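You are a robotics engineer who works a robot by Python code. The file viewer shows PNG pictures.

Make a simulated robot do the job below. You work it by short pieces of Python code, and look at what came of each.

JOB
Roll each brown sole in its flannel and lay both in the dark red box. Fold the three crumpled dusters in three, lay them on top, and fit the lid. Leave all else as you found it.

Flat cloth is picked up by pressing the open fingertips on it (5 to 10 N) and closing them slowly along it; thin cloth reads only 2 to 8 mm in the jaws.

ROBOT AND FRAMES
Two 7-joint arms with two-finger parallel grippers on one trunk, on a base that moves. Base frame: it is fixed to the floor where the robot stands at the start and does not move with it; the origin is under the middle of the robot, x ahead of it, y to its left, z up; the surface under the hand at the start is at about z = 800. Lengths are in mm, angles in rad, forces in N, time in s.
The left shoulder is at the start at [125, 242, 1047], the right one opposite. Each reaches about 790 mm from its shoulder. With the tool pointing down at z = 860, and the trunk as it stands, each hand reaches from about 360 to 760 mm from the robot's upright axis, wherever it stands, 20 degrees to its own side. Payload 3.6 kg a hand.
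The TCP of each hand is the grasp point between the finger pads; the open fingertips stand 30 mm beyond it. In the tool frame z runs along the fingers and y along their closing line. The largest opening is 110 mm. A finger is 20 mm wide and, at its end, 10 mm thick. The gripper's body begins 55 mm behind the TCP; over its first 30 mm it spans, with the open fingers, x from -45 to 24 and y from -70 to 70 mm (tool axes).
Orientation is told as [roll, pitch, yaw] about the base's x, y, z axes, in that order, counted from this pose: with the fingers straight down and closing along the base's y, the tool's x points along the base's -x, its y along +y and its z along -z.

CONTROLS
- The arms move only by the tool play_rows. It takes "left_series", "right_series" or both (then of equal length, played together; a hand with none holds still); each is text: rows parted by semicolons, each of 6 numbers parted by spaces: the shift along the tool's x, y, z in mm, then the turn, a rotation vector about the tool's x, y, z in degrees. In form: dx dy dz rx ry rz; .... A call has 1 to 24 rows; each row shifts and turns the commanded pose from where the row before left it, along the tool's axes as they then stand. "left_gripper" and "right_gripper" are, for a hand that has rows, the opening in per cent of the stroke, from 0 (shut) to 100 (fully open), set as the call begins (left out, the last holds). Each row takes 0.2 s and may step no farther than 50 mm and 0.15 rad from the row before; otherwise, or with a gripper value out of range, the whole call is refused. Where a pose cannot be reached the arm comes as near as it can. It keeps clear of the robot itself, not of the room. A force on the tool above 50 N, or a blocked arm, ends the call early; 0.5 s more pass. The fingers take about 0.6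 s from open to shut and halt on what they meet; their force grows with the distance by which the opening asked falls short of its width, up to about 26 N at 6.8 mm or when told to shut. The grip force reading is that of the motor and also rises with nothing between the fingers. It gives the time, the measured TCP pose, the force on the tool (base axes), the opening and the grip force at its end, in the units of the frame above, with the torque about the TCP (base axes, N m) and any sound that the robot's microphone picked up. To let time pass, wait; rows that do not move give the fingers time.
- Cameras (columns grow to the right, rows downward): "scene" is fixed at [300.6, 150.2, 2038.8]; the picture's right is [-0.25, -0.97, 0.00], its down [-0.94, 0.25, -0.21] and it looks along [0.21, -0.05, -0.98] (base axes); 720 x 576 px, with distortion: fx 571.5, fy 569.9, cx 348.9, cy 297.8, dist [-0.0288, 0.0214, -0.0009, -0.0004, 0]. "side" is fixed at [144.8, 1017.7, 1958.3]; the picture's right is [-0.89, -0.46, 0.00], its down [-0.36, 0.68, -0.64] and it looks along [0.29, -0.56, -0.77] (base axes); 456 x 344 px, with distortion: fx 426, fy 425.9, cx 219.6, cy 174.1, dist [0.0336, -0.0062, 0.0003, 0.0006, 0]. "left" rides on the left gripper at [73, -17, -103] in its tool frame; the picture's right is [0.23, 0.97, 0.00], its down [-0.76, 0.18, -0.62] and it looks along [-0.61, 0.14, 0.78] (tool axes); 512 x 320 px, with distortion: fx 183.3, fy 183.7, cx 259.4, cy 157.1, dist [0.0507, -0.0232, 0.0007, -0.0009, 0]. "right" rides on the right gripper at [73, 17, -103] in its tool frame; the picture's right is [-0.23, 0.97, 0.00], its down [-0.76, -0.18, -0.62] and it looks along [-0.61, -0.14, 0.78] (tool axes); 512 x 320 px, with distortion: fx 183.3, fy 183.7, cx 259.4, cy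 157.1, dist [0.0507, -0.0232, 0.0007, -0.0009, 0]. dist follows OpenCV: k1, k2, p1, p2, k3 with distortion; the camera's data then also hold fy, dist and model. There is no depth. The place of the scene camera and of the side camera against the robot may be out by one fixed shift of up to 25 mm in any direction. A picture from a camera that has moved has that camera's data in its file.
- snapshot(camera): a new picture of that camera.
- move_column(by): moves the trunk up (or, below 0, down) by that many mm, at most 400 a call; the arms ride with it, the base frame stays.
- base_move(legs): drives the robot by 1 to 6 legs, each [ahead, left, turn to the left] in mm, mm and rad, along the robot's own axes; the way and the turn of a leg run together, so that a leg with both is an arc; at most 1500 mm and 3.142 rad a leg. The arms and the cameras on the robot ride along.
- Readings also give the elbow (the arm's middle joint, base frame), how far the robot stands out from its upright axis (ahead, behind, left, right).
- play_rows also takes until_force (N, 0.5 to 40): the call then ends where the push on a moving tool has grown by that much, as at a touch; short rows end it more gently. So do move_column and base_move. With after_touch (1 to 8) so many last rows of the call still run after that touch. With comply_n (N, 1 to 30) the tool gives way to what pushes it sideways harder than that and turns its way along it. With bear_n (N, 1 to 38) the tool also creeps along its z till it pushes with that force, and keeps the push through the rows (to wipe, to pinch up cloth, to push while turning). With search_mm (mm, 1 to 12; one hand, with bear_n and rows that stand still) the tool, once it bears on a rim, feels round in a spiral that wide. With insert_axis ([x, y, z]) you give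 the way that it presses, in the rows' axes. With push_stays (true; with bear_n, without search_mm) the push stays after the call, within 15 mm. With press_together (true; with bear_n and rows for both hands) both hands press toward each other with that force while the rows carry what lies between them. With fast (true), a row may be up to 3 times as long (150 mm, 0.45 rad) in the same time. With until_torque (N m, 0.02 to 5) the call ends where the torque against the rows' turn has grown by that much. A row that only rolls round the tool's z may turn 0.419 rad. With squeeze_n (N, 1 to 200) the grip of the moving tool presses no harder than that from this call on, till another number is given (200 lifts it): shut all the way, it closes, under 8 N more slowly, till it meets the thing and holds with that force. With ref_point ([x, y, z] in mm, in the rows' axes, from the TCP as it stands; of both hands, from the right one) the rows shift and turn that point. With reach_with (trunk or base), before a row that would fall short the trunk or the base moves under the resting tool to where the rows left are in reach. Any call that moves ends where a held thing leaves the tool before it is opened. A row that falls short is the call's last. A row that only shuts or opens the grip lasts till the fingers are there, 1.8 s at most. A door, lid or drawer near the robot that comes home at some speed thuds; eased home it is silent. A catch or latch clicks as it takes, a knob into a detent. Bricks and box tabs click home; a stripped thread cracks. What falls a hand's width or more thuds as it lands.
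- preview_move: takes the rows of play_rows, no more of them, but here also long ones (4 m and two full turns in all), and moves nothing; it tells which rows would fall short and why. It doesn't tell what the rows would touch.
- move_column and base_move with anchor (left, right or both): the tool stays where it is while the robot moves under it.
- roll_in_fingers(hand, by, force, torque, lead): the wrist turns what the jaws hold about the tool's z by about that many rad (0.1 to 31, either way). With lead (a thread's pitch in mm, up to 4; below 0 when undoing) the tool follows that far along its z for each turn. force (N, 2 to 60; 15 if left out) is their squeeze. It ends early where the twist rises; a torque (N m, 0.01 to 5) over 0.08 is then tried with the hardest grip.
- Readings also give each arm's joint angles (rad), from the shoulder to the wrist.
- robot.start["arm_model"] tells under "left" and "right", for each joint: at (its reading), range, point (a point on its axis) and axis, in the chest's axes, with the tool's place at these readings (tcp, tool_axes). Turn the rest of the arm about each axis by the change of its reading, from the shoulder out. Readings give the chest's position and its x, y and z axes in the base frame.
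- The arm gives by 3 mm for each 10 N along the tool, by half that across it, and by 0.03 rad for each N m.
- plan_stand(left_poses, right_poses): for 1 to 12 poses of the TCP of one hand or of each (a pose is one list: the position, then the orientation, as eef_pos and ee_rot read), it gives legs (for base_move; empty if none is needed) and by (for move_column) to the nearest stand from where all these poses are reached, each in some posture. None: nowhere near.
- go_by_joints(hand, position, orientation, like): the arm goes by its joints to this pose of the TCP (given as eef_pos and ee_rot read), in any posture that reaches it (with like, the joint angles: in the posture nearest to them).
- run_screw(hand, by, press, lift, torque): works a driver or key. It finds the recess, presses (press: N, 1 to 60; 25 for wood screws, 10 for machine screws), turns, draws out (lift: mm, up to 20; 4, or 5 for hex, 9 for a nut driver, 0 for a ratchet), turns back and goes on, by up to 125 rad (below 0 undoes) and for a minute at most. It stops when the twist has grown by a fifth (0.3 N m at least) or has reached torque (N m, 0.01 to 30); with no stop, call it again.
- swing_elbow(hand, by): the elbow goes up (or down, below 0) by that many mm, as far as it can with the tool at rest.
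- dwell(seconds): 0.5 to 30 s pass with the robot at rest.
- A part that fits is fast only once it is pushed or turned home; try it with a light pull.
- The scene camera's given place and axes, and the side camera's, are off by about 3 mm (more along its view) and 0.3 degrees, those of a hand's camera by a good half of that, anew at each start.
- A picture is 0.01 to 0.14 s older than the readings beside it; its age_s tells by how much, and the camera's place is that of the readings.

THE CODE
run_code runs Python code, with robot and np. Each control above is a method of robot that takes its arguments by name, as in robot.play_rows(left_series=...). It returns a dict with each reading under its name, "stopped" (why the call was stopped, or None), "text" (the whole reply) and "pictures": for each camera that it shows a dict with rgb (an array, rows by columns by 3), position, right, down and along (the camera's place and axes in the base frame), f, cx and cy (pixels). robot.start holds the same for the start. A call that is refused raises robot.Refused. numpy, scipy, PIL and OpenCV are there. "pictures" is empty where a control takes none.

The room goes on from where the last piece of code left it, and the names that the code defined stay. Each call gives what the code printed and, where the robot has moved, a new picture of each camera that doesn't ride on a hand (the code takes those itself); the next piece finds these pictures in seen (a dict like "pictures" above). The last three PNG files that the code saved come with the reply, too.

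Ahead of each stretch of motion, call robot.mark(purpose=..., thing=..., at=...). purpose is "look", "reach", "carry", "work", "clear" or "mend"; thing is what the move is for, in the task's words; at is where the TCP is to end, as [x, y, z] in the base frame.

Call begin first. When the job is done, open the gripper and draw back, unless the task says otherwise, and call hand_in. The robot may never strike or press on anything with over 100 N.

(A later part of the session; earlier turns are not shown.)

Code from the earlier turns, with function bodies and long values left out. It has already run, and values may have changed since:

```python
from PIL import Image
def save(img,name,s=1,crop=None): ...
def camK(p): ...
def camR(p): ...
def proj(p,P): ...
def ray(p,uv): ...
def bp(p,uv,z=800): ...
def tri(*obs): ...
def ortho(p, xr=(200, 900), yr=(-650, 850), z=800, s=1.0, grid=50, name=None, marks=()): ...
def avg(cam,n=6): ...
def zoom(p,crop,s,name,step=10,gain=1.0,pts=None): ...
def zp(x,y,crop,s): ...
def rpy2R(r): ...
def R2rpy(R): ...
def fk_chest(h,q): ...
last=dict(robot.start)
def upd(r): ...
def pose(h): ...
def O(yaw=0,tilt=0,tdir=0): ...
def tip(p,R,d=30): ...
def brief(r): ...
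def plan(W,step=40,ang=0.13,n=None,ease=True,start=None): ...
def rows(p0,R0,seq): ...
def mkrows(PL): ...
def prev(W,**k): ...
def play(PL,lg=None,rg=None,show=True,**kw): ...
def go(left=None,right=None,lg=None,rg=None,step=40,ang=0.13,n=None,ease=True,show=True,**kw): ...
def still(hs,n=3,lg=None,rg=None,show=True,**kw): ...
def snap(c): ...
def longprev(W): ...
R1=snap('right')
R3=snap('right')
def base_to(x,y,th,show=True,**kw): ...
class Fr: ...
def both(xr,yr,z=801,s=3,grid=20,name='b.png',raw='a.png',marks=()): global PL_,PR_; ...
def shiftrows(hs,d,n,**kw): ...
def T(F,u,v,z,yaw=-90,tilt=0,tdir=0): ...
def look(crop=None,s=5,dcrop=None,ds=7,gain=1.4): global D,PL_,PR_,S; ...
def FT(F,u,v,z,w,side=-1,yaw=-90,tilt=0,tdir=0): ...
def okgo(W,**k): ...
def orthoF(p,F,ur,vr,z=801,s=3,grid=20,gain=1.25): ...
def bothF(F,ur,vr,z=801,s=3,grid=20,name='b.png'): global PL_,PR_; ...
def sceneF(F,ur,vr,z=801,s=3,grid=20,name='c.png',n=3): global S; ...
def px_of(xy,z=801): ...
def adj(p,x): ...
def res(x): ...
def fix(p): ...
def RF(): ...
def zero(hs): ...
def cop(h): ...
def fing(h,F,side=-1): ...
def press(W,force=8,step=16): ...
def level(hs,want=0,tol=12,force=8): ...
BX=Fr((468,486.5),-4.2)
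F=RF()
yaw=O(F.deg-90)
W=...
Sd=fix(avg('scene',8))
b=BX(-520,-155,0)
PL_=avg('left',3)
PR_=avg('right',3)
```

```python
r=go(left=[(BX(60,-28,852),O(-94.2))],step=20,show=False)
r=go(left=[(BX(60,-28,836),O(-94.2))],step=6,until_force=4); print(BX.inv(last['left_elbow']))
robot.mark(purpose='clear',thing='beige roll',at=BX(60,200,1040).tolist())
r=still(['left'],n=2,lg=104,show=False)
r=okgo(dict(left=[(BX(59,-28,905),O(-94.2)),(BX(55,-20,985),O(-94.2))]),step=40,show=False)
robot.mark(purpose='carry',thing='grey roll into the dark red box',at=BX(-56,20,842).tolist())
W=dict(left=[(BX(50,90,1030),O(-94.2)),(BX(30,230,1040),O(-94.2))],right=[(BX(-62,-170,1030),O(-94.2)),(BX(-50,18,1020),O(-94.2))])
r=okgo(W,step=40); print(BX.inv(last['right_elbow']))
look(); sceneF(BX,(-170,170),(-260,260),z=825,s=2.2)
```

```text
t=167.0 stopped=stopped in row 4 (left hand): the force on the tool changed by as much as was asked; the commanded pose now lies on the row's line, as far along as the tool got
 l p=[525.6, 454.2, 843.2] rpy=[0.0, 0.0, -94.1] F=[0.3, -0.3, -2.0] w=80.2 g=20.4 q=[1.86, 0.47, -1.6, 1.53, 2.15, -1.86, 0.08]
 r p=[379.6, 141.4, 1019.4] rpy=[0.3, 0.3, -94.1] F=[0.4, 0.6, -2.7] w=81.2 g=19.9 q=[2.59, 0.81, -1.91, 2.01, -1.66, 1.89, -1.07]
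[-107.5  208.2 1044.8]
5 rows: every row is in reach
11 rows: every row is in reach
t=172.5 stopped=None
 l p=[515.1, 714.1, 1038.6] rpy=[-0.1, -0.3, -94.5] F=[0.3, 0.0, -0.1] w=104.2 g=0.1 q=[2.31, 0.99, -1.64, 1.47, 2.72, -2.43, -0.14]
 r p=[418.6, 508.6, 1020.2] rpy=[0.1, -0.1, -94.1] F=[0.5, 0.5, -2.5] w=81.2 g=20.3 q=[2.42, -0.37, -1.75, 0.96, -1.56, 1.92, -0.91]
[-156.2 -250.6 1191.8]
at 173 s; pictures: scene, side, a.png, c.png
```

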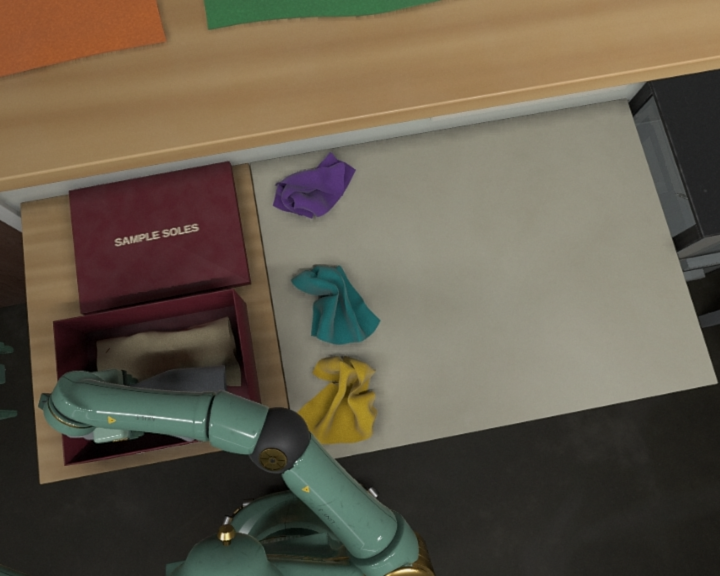

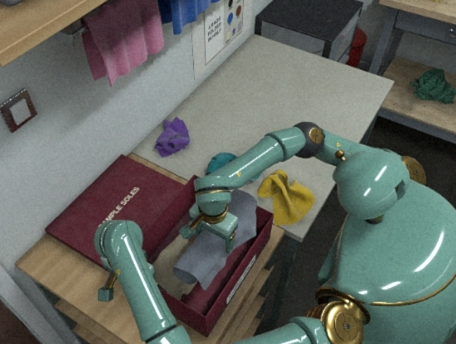

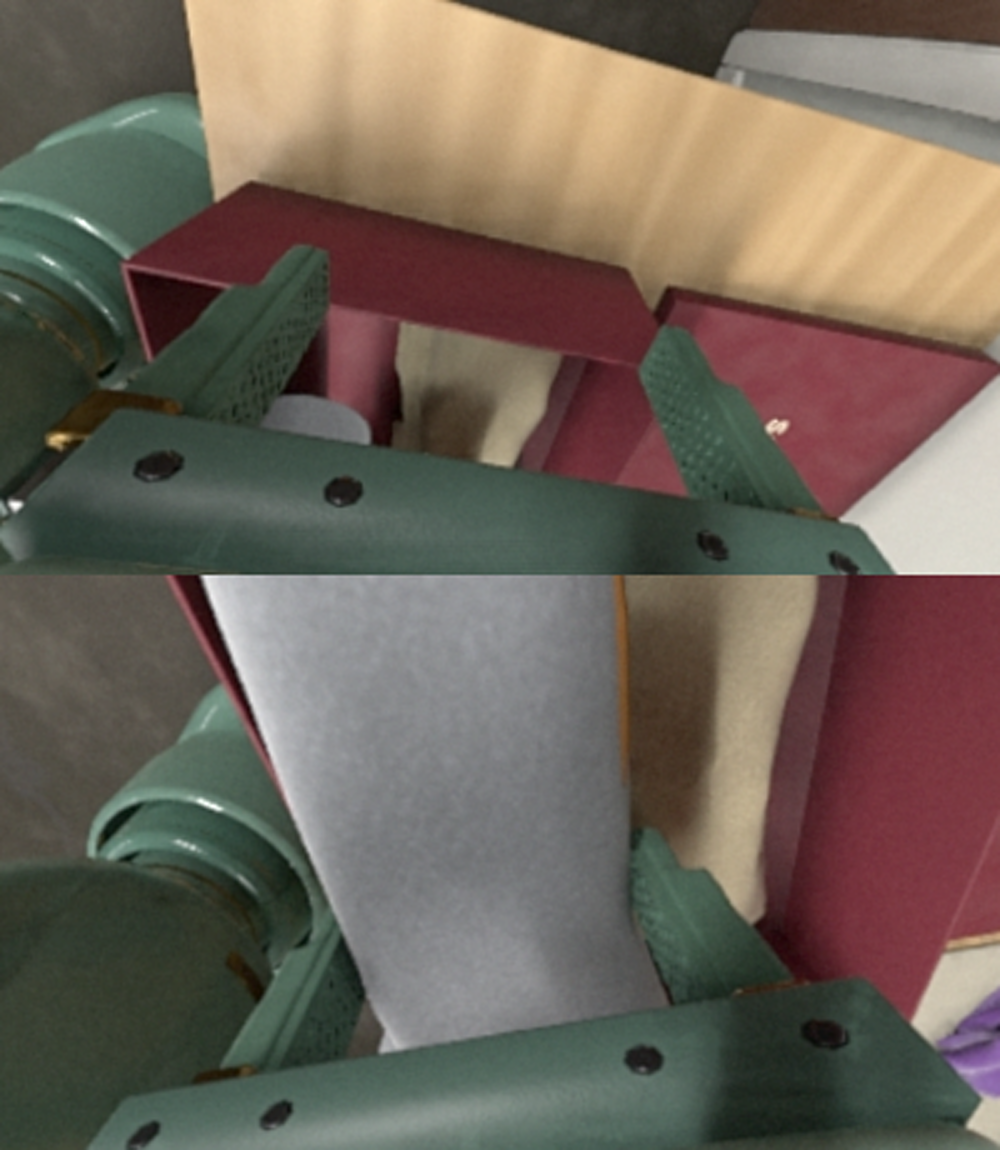

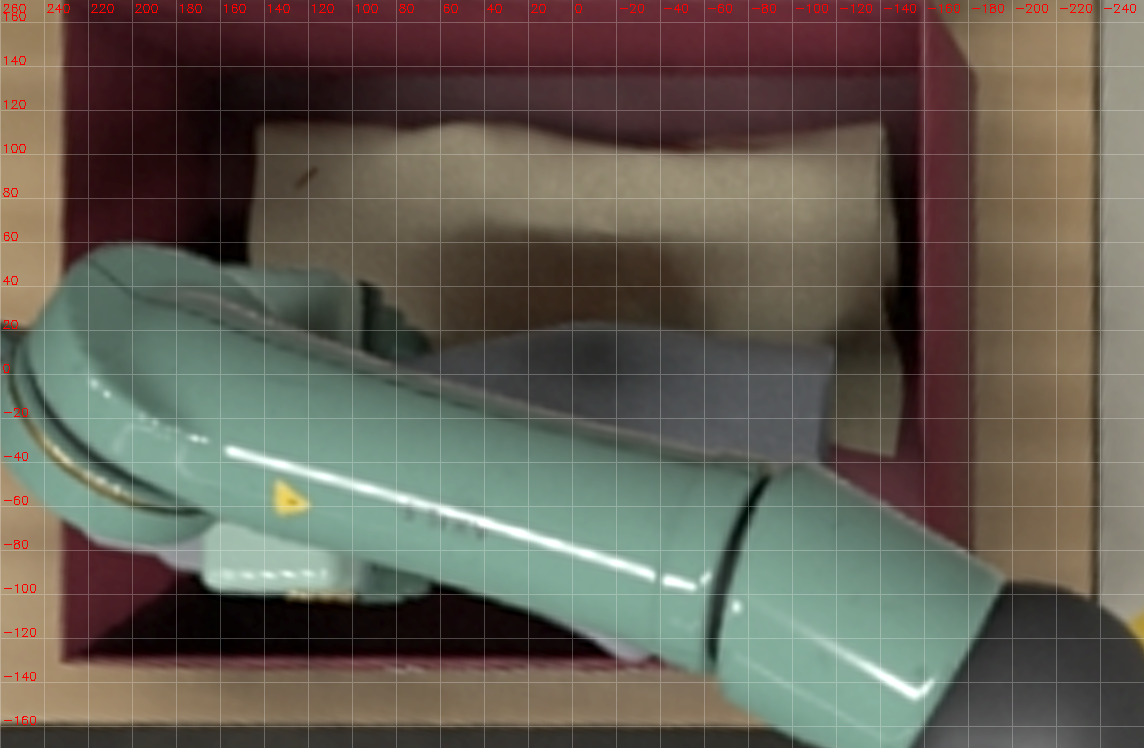

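```python
PLbox=avg('left',5)
r=okgo(dict(right=[(BX(-44,20,950),O(-94.2)),(BX(-44,20,885),O(-94.2)),(BX(-54,20,855),O(-94.2))]),step=30); print(BX.inv(last['right_elbow']))
r=go(right=[(BX(-55,20,836),O(-94.2))],step=6,until_force=4)
look()
```

```text
7 rows: every row is in reach
t=174.3 stopped=None
 l p=[514.7, 713.6, 1038.9] rpy=[0.0, -0.3, -94.5] F=[0.2, -0.1, 0.1] w=104.2 g=0.1 q=[2.31, 0.99, -1.64, 1.47, 2.73, -2.43, -0.13]
 r p=[416.0, 510.2, 854.7] rpy=[0.2, -0.1, -94.0] F=[0.6, 0.7, -2.3] w=81.2 g=20.3 q=[2.1, -0.36, -1.87, 1.15, -1.67, 1.57, -0.61]
[-120.7 -255.2 1107.1]
t=175.9 stopped=stopped in row 5 (right hand): the force on the tool changed by as much as was asked; the commanded pose now lies on the row's line, as far along as the tool got
 l p=[514.5, 713.6, 1038.9] rpy=[0.0, -0.3, -94.5] F=[0.3, -0.1, 0.1] w=104.2 g=0.0 q=[2.31, 0.99, -1.64, 1.47, 2.73, -2.43, -0.13]
 r p=[415.0, 511.2, 842.3] rpy=[0.1, 0.0, -94.4] F=[0.5, 0.6, -0.9] w=81.2 g=20.5 q=[2.08, -0.36, -1.89, 1.15, -1.68, 1.55, -0.59]
at 176 s; pictures: scene, side, a.png
```

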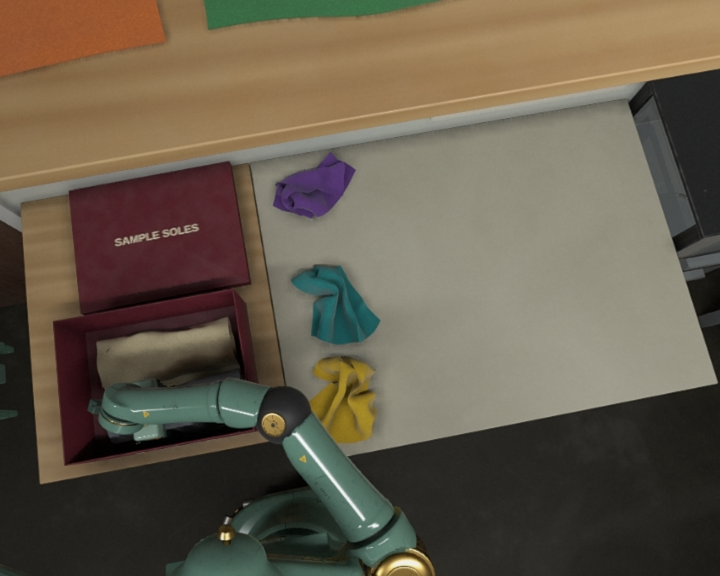

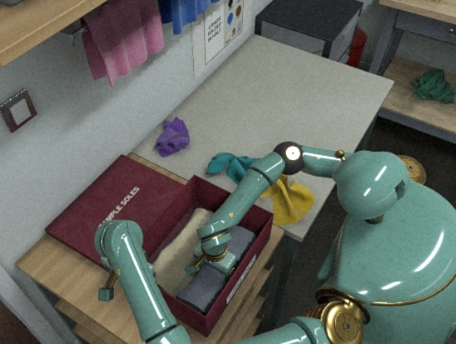

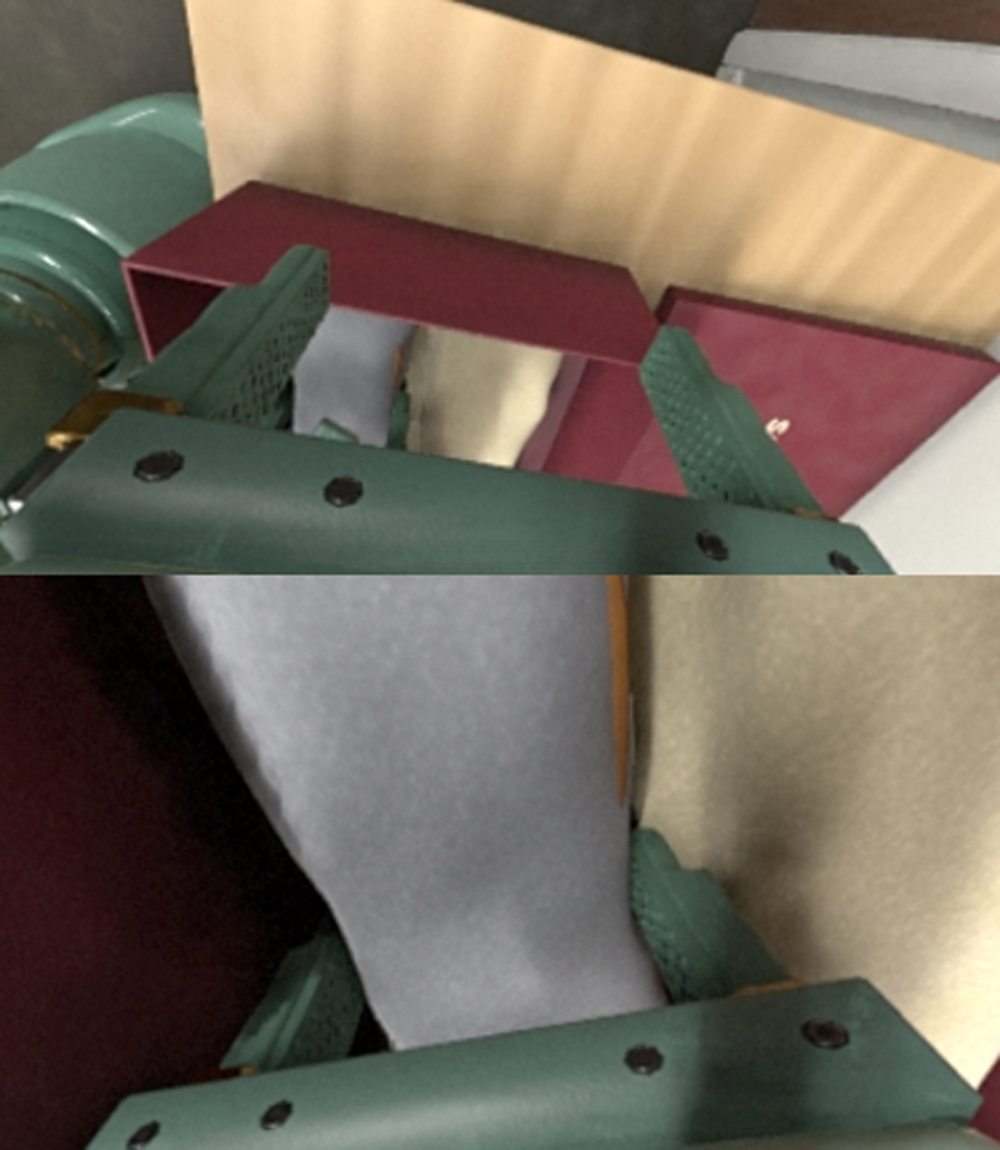

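```python
robot.mark(purpose='clear',thing='grey roll',at=BX(-55,10,990).tolist())
r=still(['right'],n=2,rg=100,show=False)
r=okgo(dict(right=[(BX(-55,20,905),O(-94.2)),(BX(-55,12,990),O(-94.2))]),step=38)
look()
TB=Fr((0,0),0)
Image.fromarray(orthoF(Sd,TB,(220,680),(-20,290),808,3.2,gain=1.3)).save('b.png')
Image.fromarray(orthoF(Sd,TB,(700,930),(-50,240),808,4,gain=1.5)).save('c.png')
```

```text
5 rows: every row is in reach
t=178.9 stopped=None
 l p=[514.6, 713.6, 1038.8] rpy=[-0.1, -0.3, -94.5] F=[0.3, 0.0, 0.0] w=104.2 g=0.1 q=[2.31, 0.99, -1.64, 1.47, 2.73, -2.43, -0.13]
 r p=[413.4, 501.8, 990.1] rpy=[0.0, 0.1, -94.2] F=[0.6, 0.6, -0.2] w=100.2 g=0.1 q=[2.37, -0.32, -1.75, 1.09, -1.56, 1.82, -0.79]
at 179 s; pictures: scene, side, a.png, b.png, c.png
```

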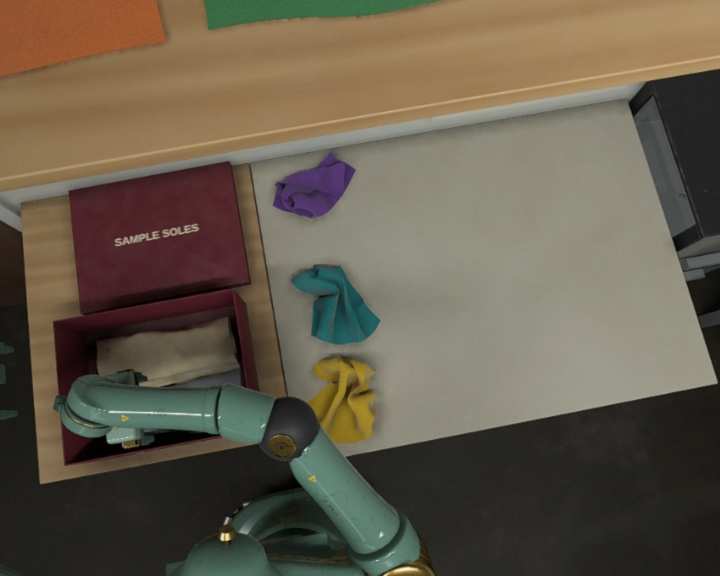

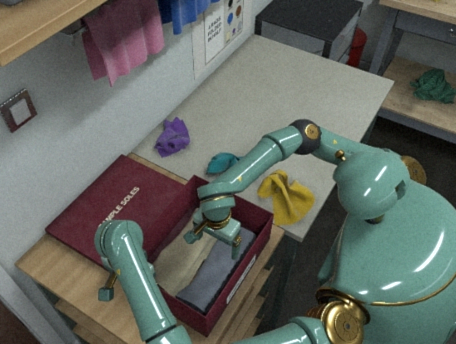

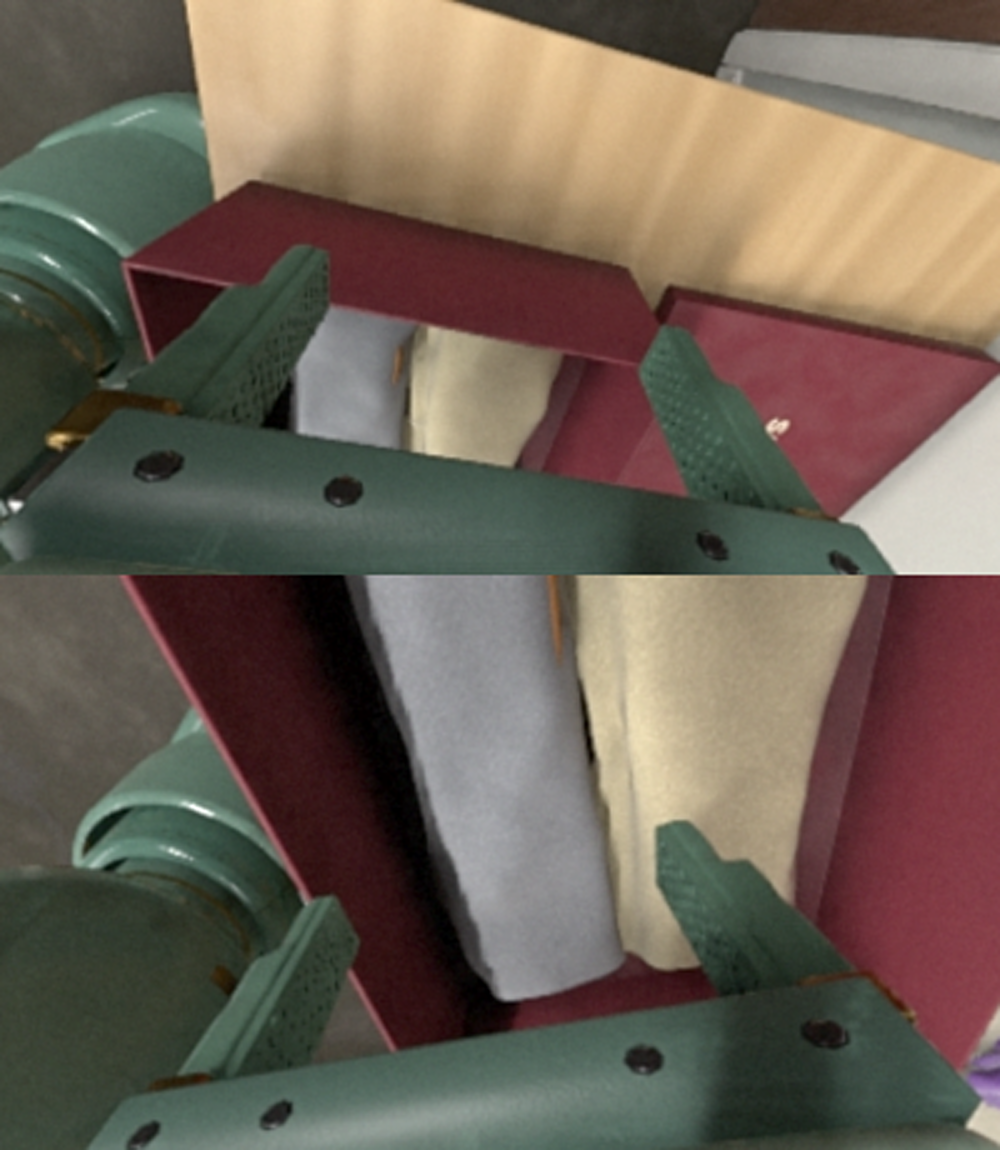

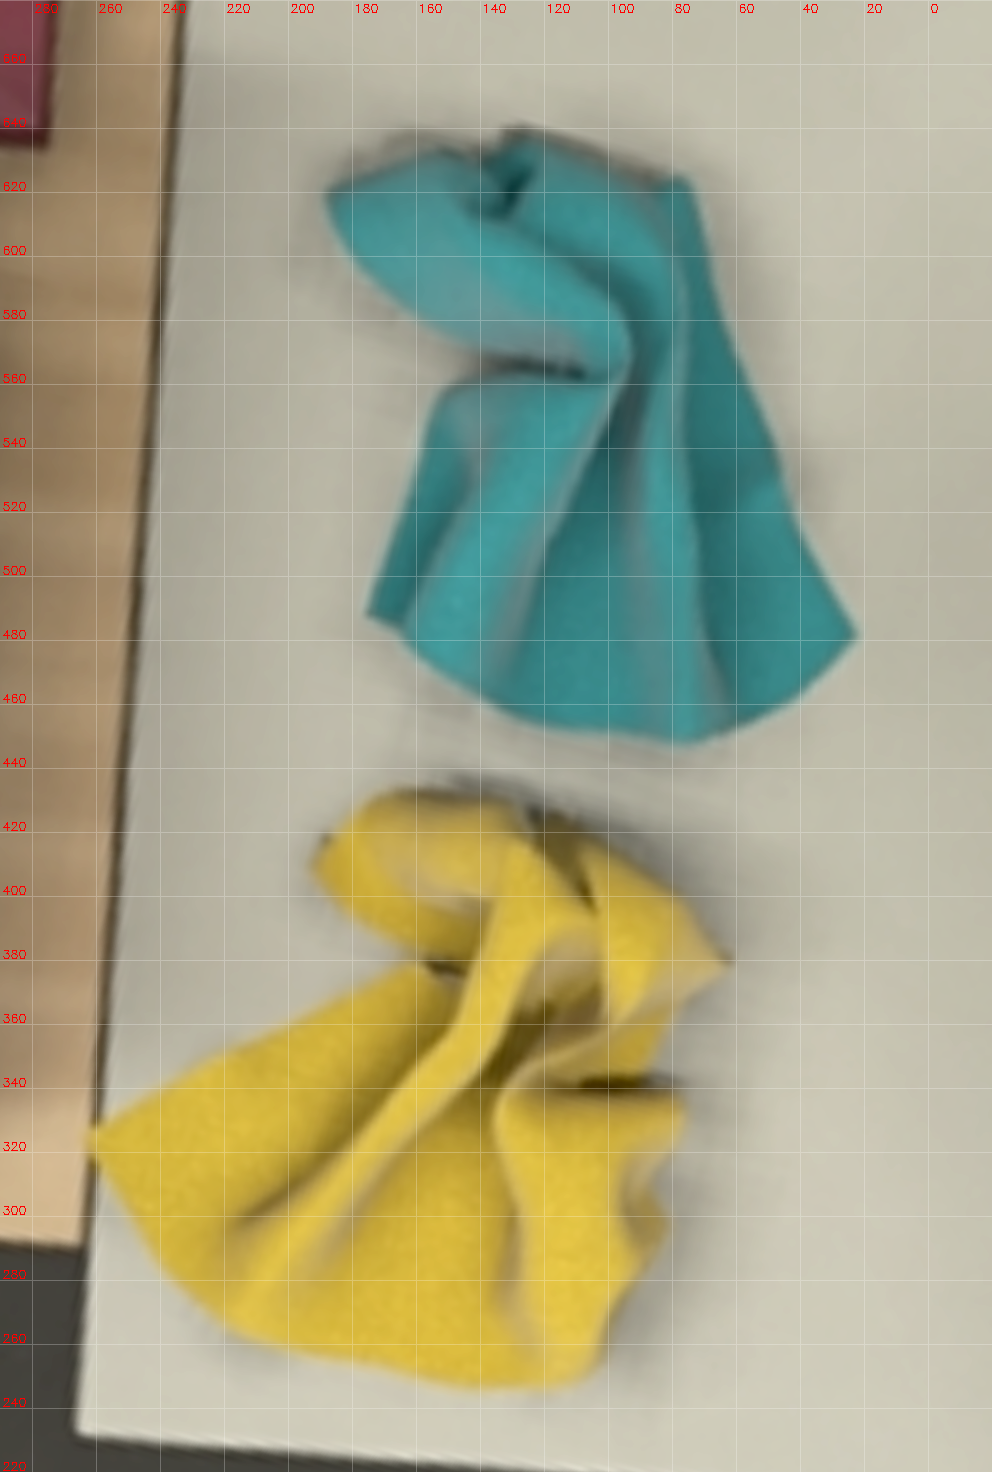

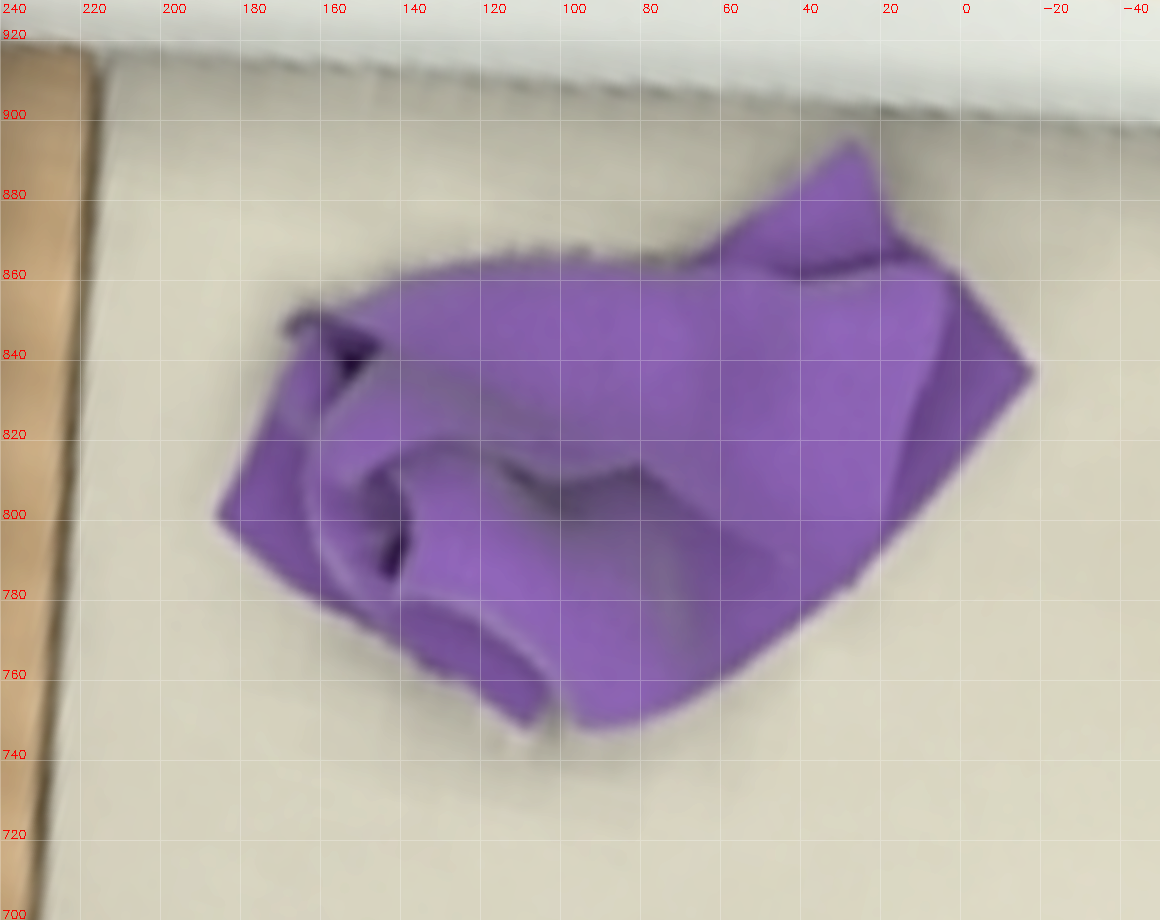

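```python
TE=Fr((207.5,0),-3.85)
F=RF()
for d in (430,470,520):
  for t in (45,60,75):
    print(d,t,end=': ')
    W={'left':[T(F,520,140,960),T(F,d+40,100,830,tilt=t*0.5),T(F,d,100,800,tilt=t)],'right':[T(F,480,-140,960),T(F,d+40,-100,830,tilt=t*0.5),T(F,d,-100,800,tilt=t)]}
    longprev(W)
```

```text
430 45: left hand would fall short: row 3 (row 3: joint 4 at its end (1 is at the shoulder); short by 17.0 mm and 0.105 rad; the last pose is in reach with the trunk moved by 50.0 mm; with reach_with the robot looks for a place from which the rows are in reach)
right hand would fall short: row 3 (row 3: joint 4 at its end (1 is at the shoulder); short by 25.0 mm and 0.157 rad; the last pose is in reach with the trunk moved by 50.0 mm; with reach_with the robot looks for a place from which the rows are in reach)
430 60: left hand would fall short: row 3 (row 3: joint 4 at its end (1 is at the shoulder); short by 37.0 mm and 0.297 rad; the last pose is in reach with the trunk moved by 50.0 mm; with reach_with the robot looks for a place from which the rows are in reach)
right hand would fall short: row 3 (row 3: joint 4, 5 at its end (1 is at the shoulder); short by 44.0 mm and 0.349 rad; the last pose is in reach with the trunk moved by 50.0 mm; with reach_with the robot looks for a place from which the rows are in reach)
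430 75: left hand would fall short: row 3 (row 3: joint 4 at its end (1 is at the shoulder); short by 52.0 mm and 0.489 rad; the last pose is in reach with the trunk moved by 50.0 mm; with reach_with the robot looks for a place from which the rows are in reach)
right hand would fall short: row 3 (row 3: joint 4, 5 at its end (1 is at the shoulder); short by 59.0 mm and 0.559 rad; the last pose is in reach with the trunk moved by 50.0 mm; with reach_with the robot looks for a place from which the rows are in reach)
470 45: every row is in reach
470 60: right hand would fall short: row 3 (row 3: joint 3, 5 at its end (1 is at the shoulder); short by 28.0 mm and 0.244 rad; another posture of the arm reaches the last pose; with reach_with the robot looks for a place from which the rows are in reach)
470 75: right hand would fall short: row 3 (row 3: joint 3, 5 at its end (1 is at the shoulder); short by 48.0 mm and 0.454 rad; another posture of the arm reaches the last pose; with reach_with the robot looks for a place from which the rows are in reach)
520 45: every row is in reach
520 60: right hand would fall short: row 3 (row 3: joint 3, 5 at its end (1 is at the shoulder); short by 25.0 mm and 0.209 rad; another posture of the arm reaches the last pose; with reach_with the robot looks for a place from which the rows are in reach)
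520 75: right hand would fall short: row 3 (row 3: joint 3, 5 at its end (1 is at the shoulder); short by 47.0 mm and 0.436 rad; another posture of the arm reaches the last pose; with reach_with the robot looks for a place from which the rows are in reach)
at 179 s; pictures: scene, side
```

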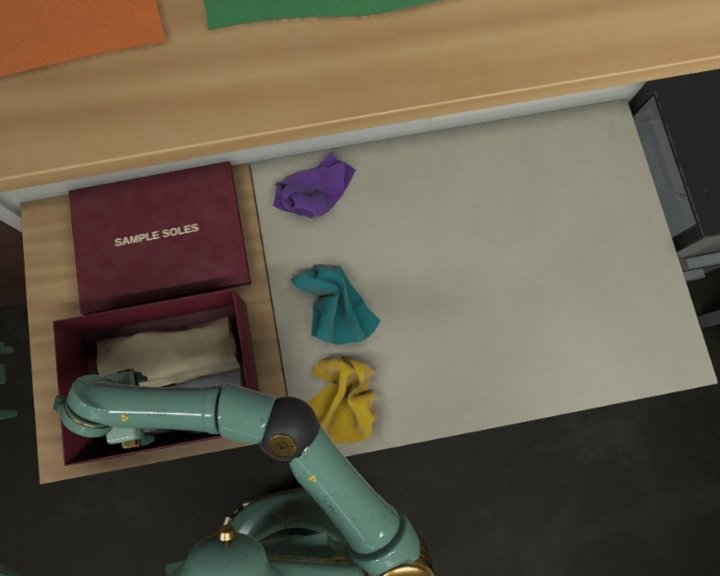

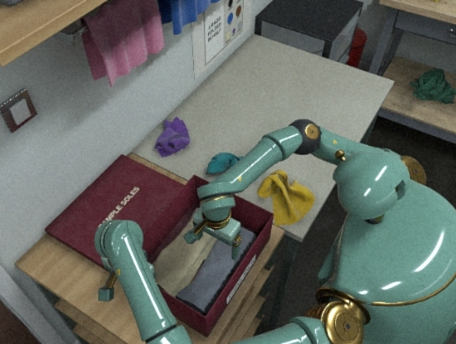

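```python
ims=[ortho(p,xr=(-2400,400),yr=(-2400,1600),z=0,s=0.16,grid=400) for p in (R1,R3,snap('right'),snap('side'))]
im=np.vstack([np.hstack(ims[:2]),np.hstack(ims[2:])]); save((255*np.clip(im/255*1.6,0,1)**0.8).astype(np.uint8),'a.png')
```

```text
at 179 s; pictures: a.png
```

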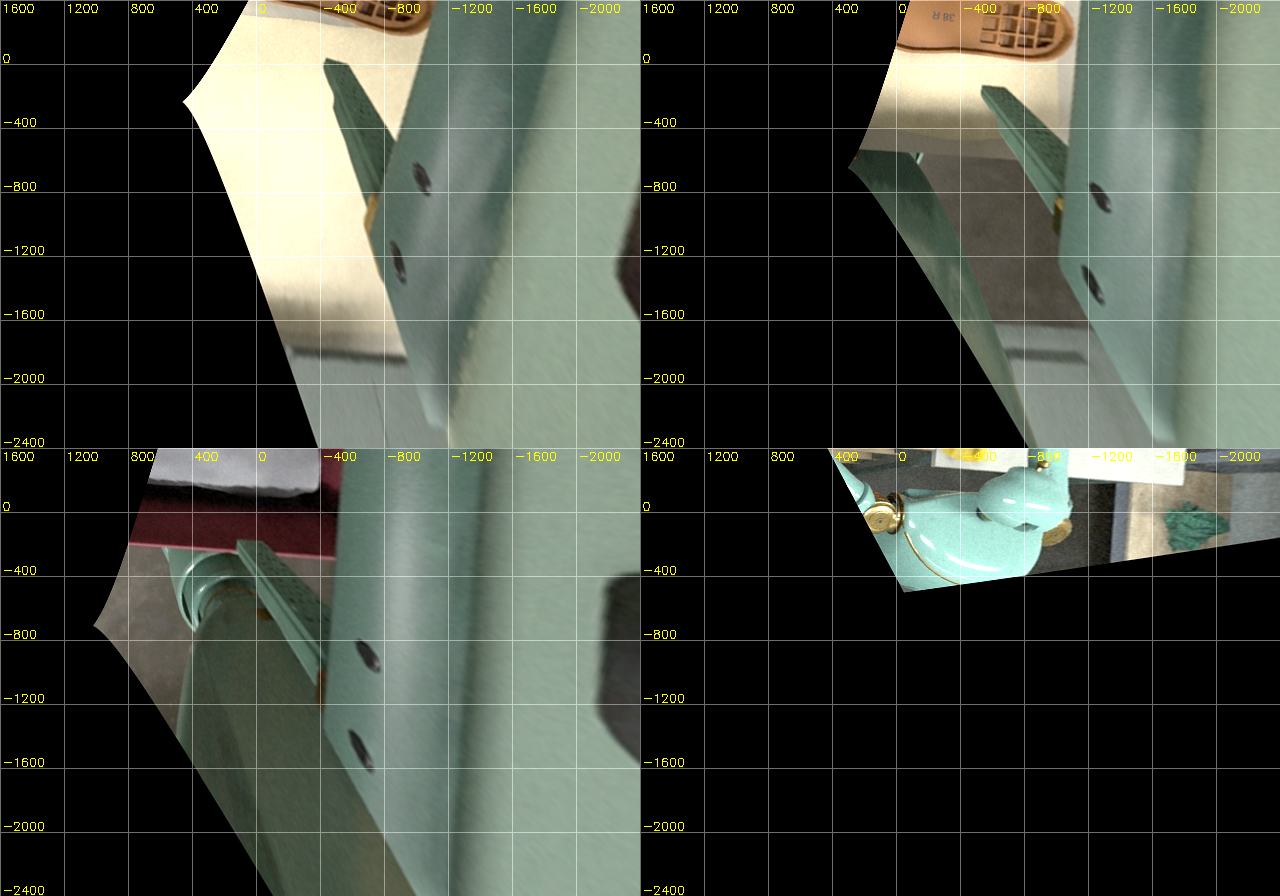

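```python
robot.mark(purpose='reach',thing='yellow duster',at=TE(90,100,832).tolist())
b=TE(-490,70,0); r=base_to(b[0],b[1],np.radians(-3.85))
W=dict(left=[T(TE,75,330,985),T(TE,90,250,955)],right=[T(TE,30,130,925),T(TE,80,70,875)])
r=okgo(W,step=42,lg=50,rg=50)
PL_=avg('left',3); PR_=avg('right',3); S=fix(avg('scene',4))
save(np.vstack([PL_['rgb'],PR_['rgb']]),'a.png',2)
Image.fromarray(np.hstack([orthoF(PL_,TE,(0,260),(40,300),808,2.6),orthoF(PR_,TE,(0,260),(40,300),808,2.6)])).save('b.png')
```

```text
t=181.5 stopped=None
 l p=[307.8, 442.4, 1039.3] rpy=[0.0, -0.3, -94.8] F=[0.2, -0.5, 0.2] w=104.2 g=0.0 q=[2.31, 0.99, -1.64, 1.47, 2.73, -2.43, -0.13]
 r p=[205.4, 231.1, 990.0] rpy=[0.0, 0.1, -94.5] F=[0.4, 0.4, -0.1] w=100.2 g=0.0 q=[2.37, -0.32, -1.75, 1.09, -1.56, 1.82, -0.79]
 base [-272.0, 105.9, -0.075]
7 rows: every row is in reach
t=183.9 stopped=None
 l p=[314.8, 244.2, 984.7] rpy=[-0.1, 0.0, -93.8] F=[0.2, 0.0, 0.0] w=50.2 g=0.1 q=[2.17, 0.61, -1.62, 1.54, 2.54, -2.11, 0.11]
 r p=[292.3, 64.8, 905.7] rpy=[-0.2, 0.0, -93.9] F=[0.4, 0.4, 0.0] w=50.5 g=0.0 q=[2.2, 0.11, -1.91, 1.35, -1.66, 1.63, -0.92]
at 184 s; pictures: scene, side, a.png, b.png
```

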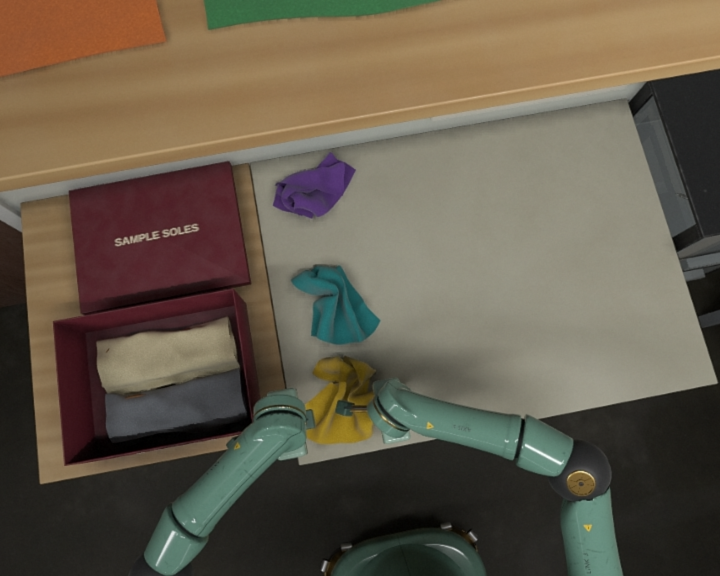

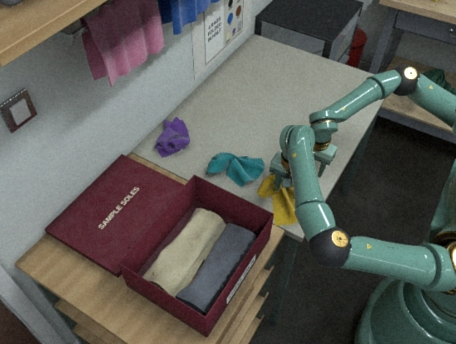

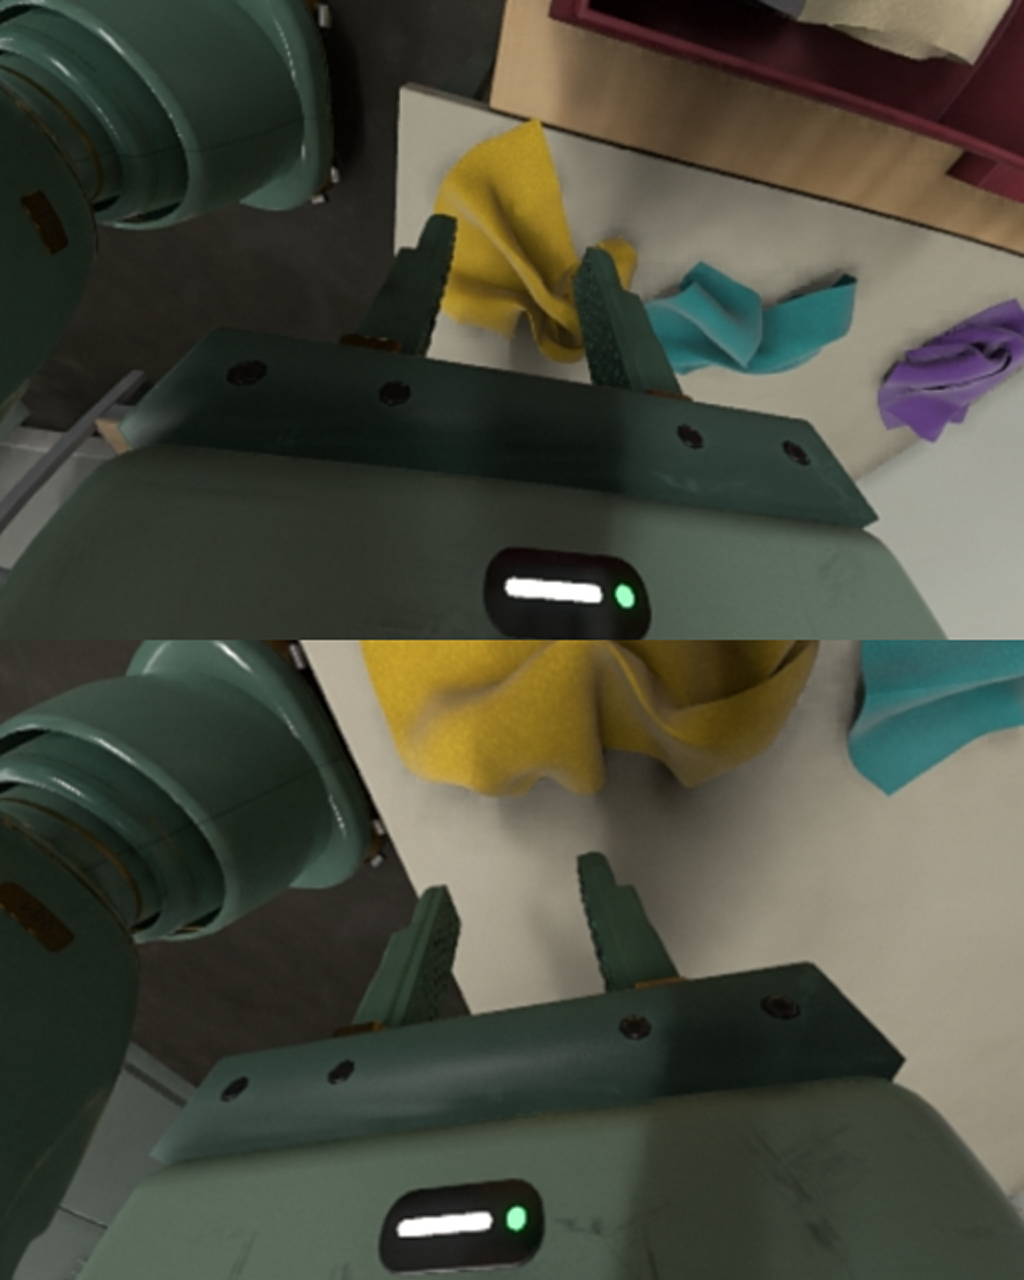

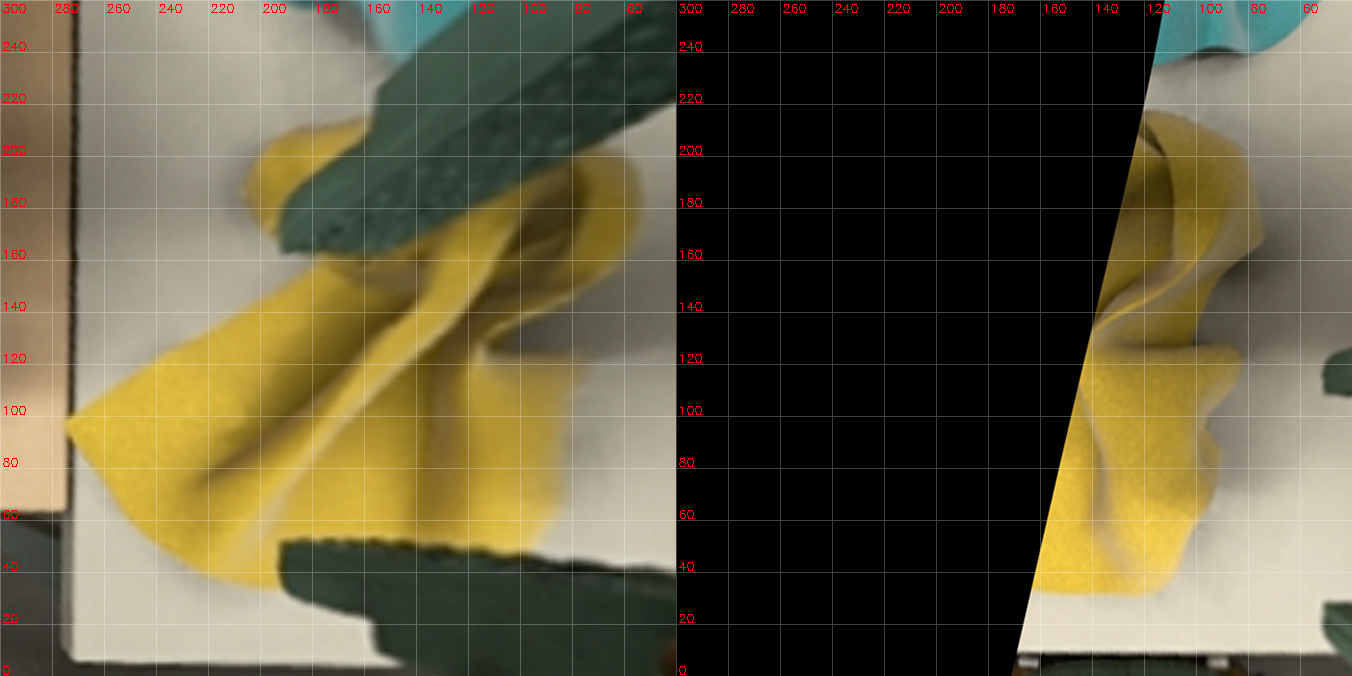

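```python
robot.mark(purpose='reach',thing='free corner of the yellow duster',at=TE(99,246,831).tolist())
W=dict(left=[T(TE,95,246,900,yaw=-135),T(TE,99,244,838,yaw=-148)],right=[T(TE,80,20,880),T(TE,80,-30,885)])
r=okgo(W,step=36,ang=0.14)
def hview(h,ur=(-60,60),vr=(-70,70),z=801,s=5,name='b.png',grid=10):
    """hand picture mapped in the hand's own axes: u = closing line (tool y), v = tool x"""
    p,R=pose(h); tp=p+R[:,2]*30; Fh=Fr(tp[:2],np.degrees(np.arctan2(R[1,1],R[0,1]))); pic=avg(h,3)
    im=orthoF(pic,Fh,ur,vr,z,s,grid,gain=1.35)
    if name: Image.fromarray(im).save(name)
    return Fh,im
Fh,_=hview('left')
```

```text
9 rows: every row is in reach
t=186.2 stopped=None
 l p=[322.5, 236.5, 867.7] rpy=[0.0, 0.2, -152.1] F=[0.0, 0.0, 0.1] w=50.2 g=0.0 q=[1.72, 0.59, -1.34, 1.59, 2.19, -2.14, -0.87]
 r p=[285.1, -34.8, 914.9] rpy=[0.3, 0.0, -93.8] F=[0.3, 0.7, 0.1] w=50.5 g=0.0 q=[2.26, 0.39, -1.96, 1.57, -1.68, 1.62, -1.0]
at 186 s; pictures: scene, side, b.png
```

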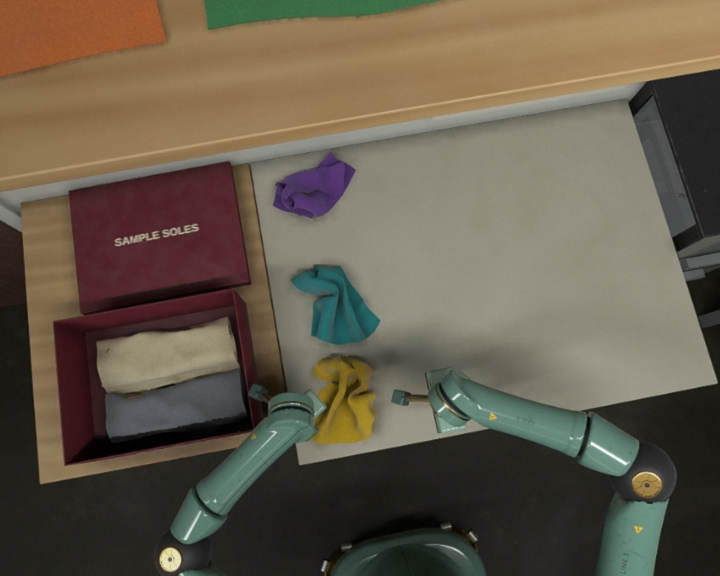

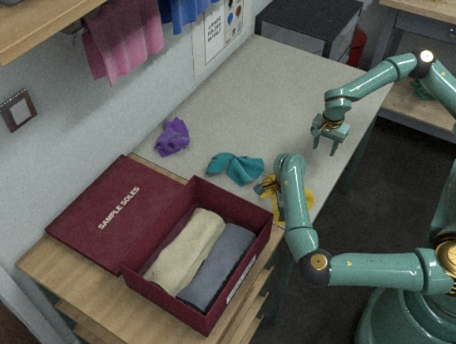

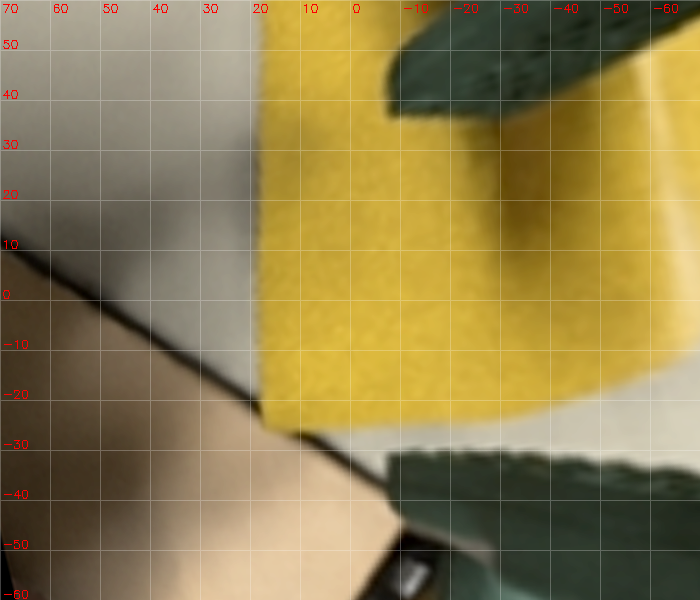

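```python
sceneF(TE,(-60,720),(-400,420),801,1.3,50,'c.png')
Fh,im=hview('left',(-120,120),(-200,100),801,3.5,'b.png',20)
zoom(S,(120,40,560,400),2.4,'a.png',step=20,gain=1.2)
```

```text
at 186 s; pictures: c.png, b.png, a.png
```

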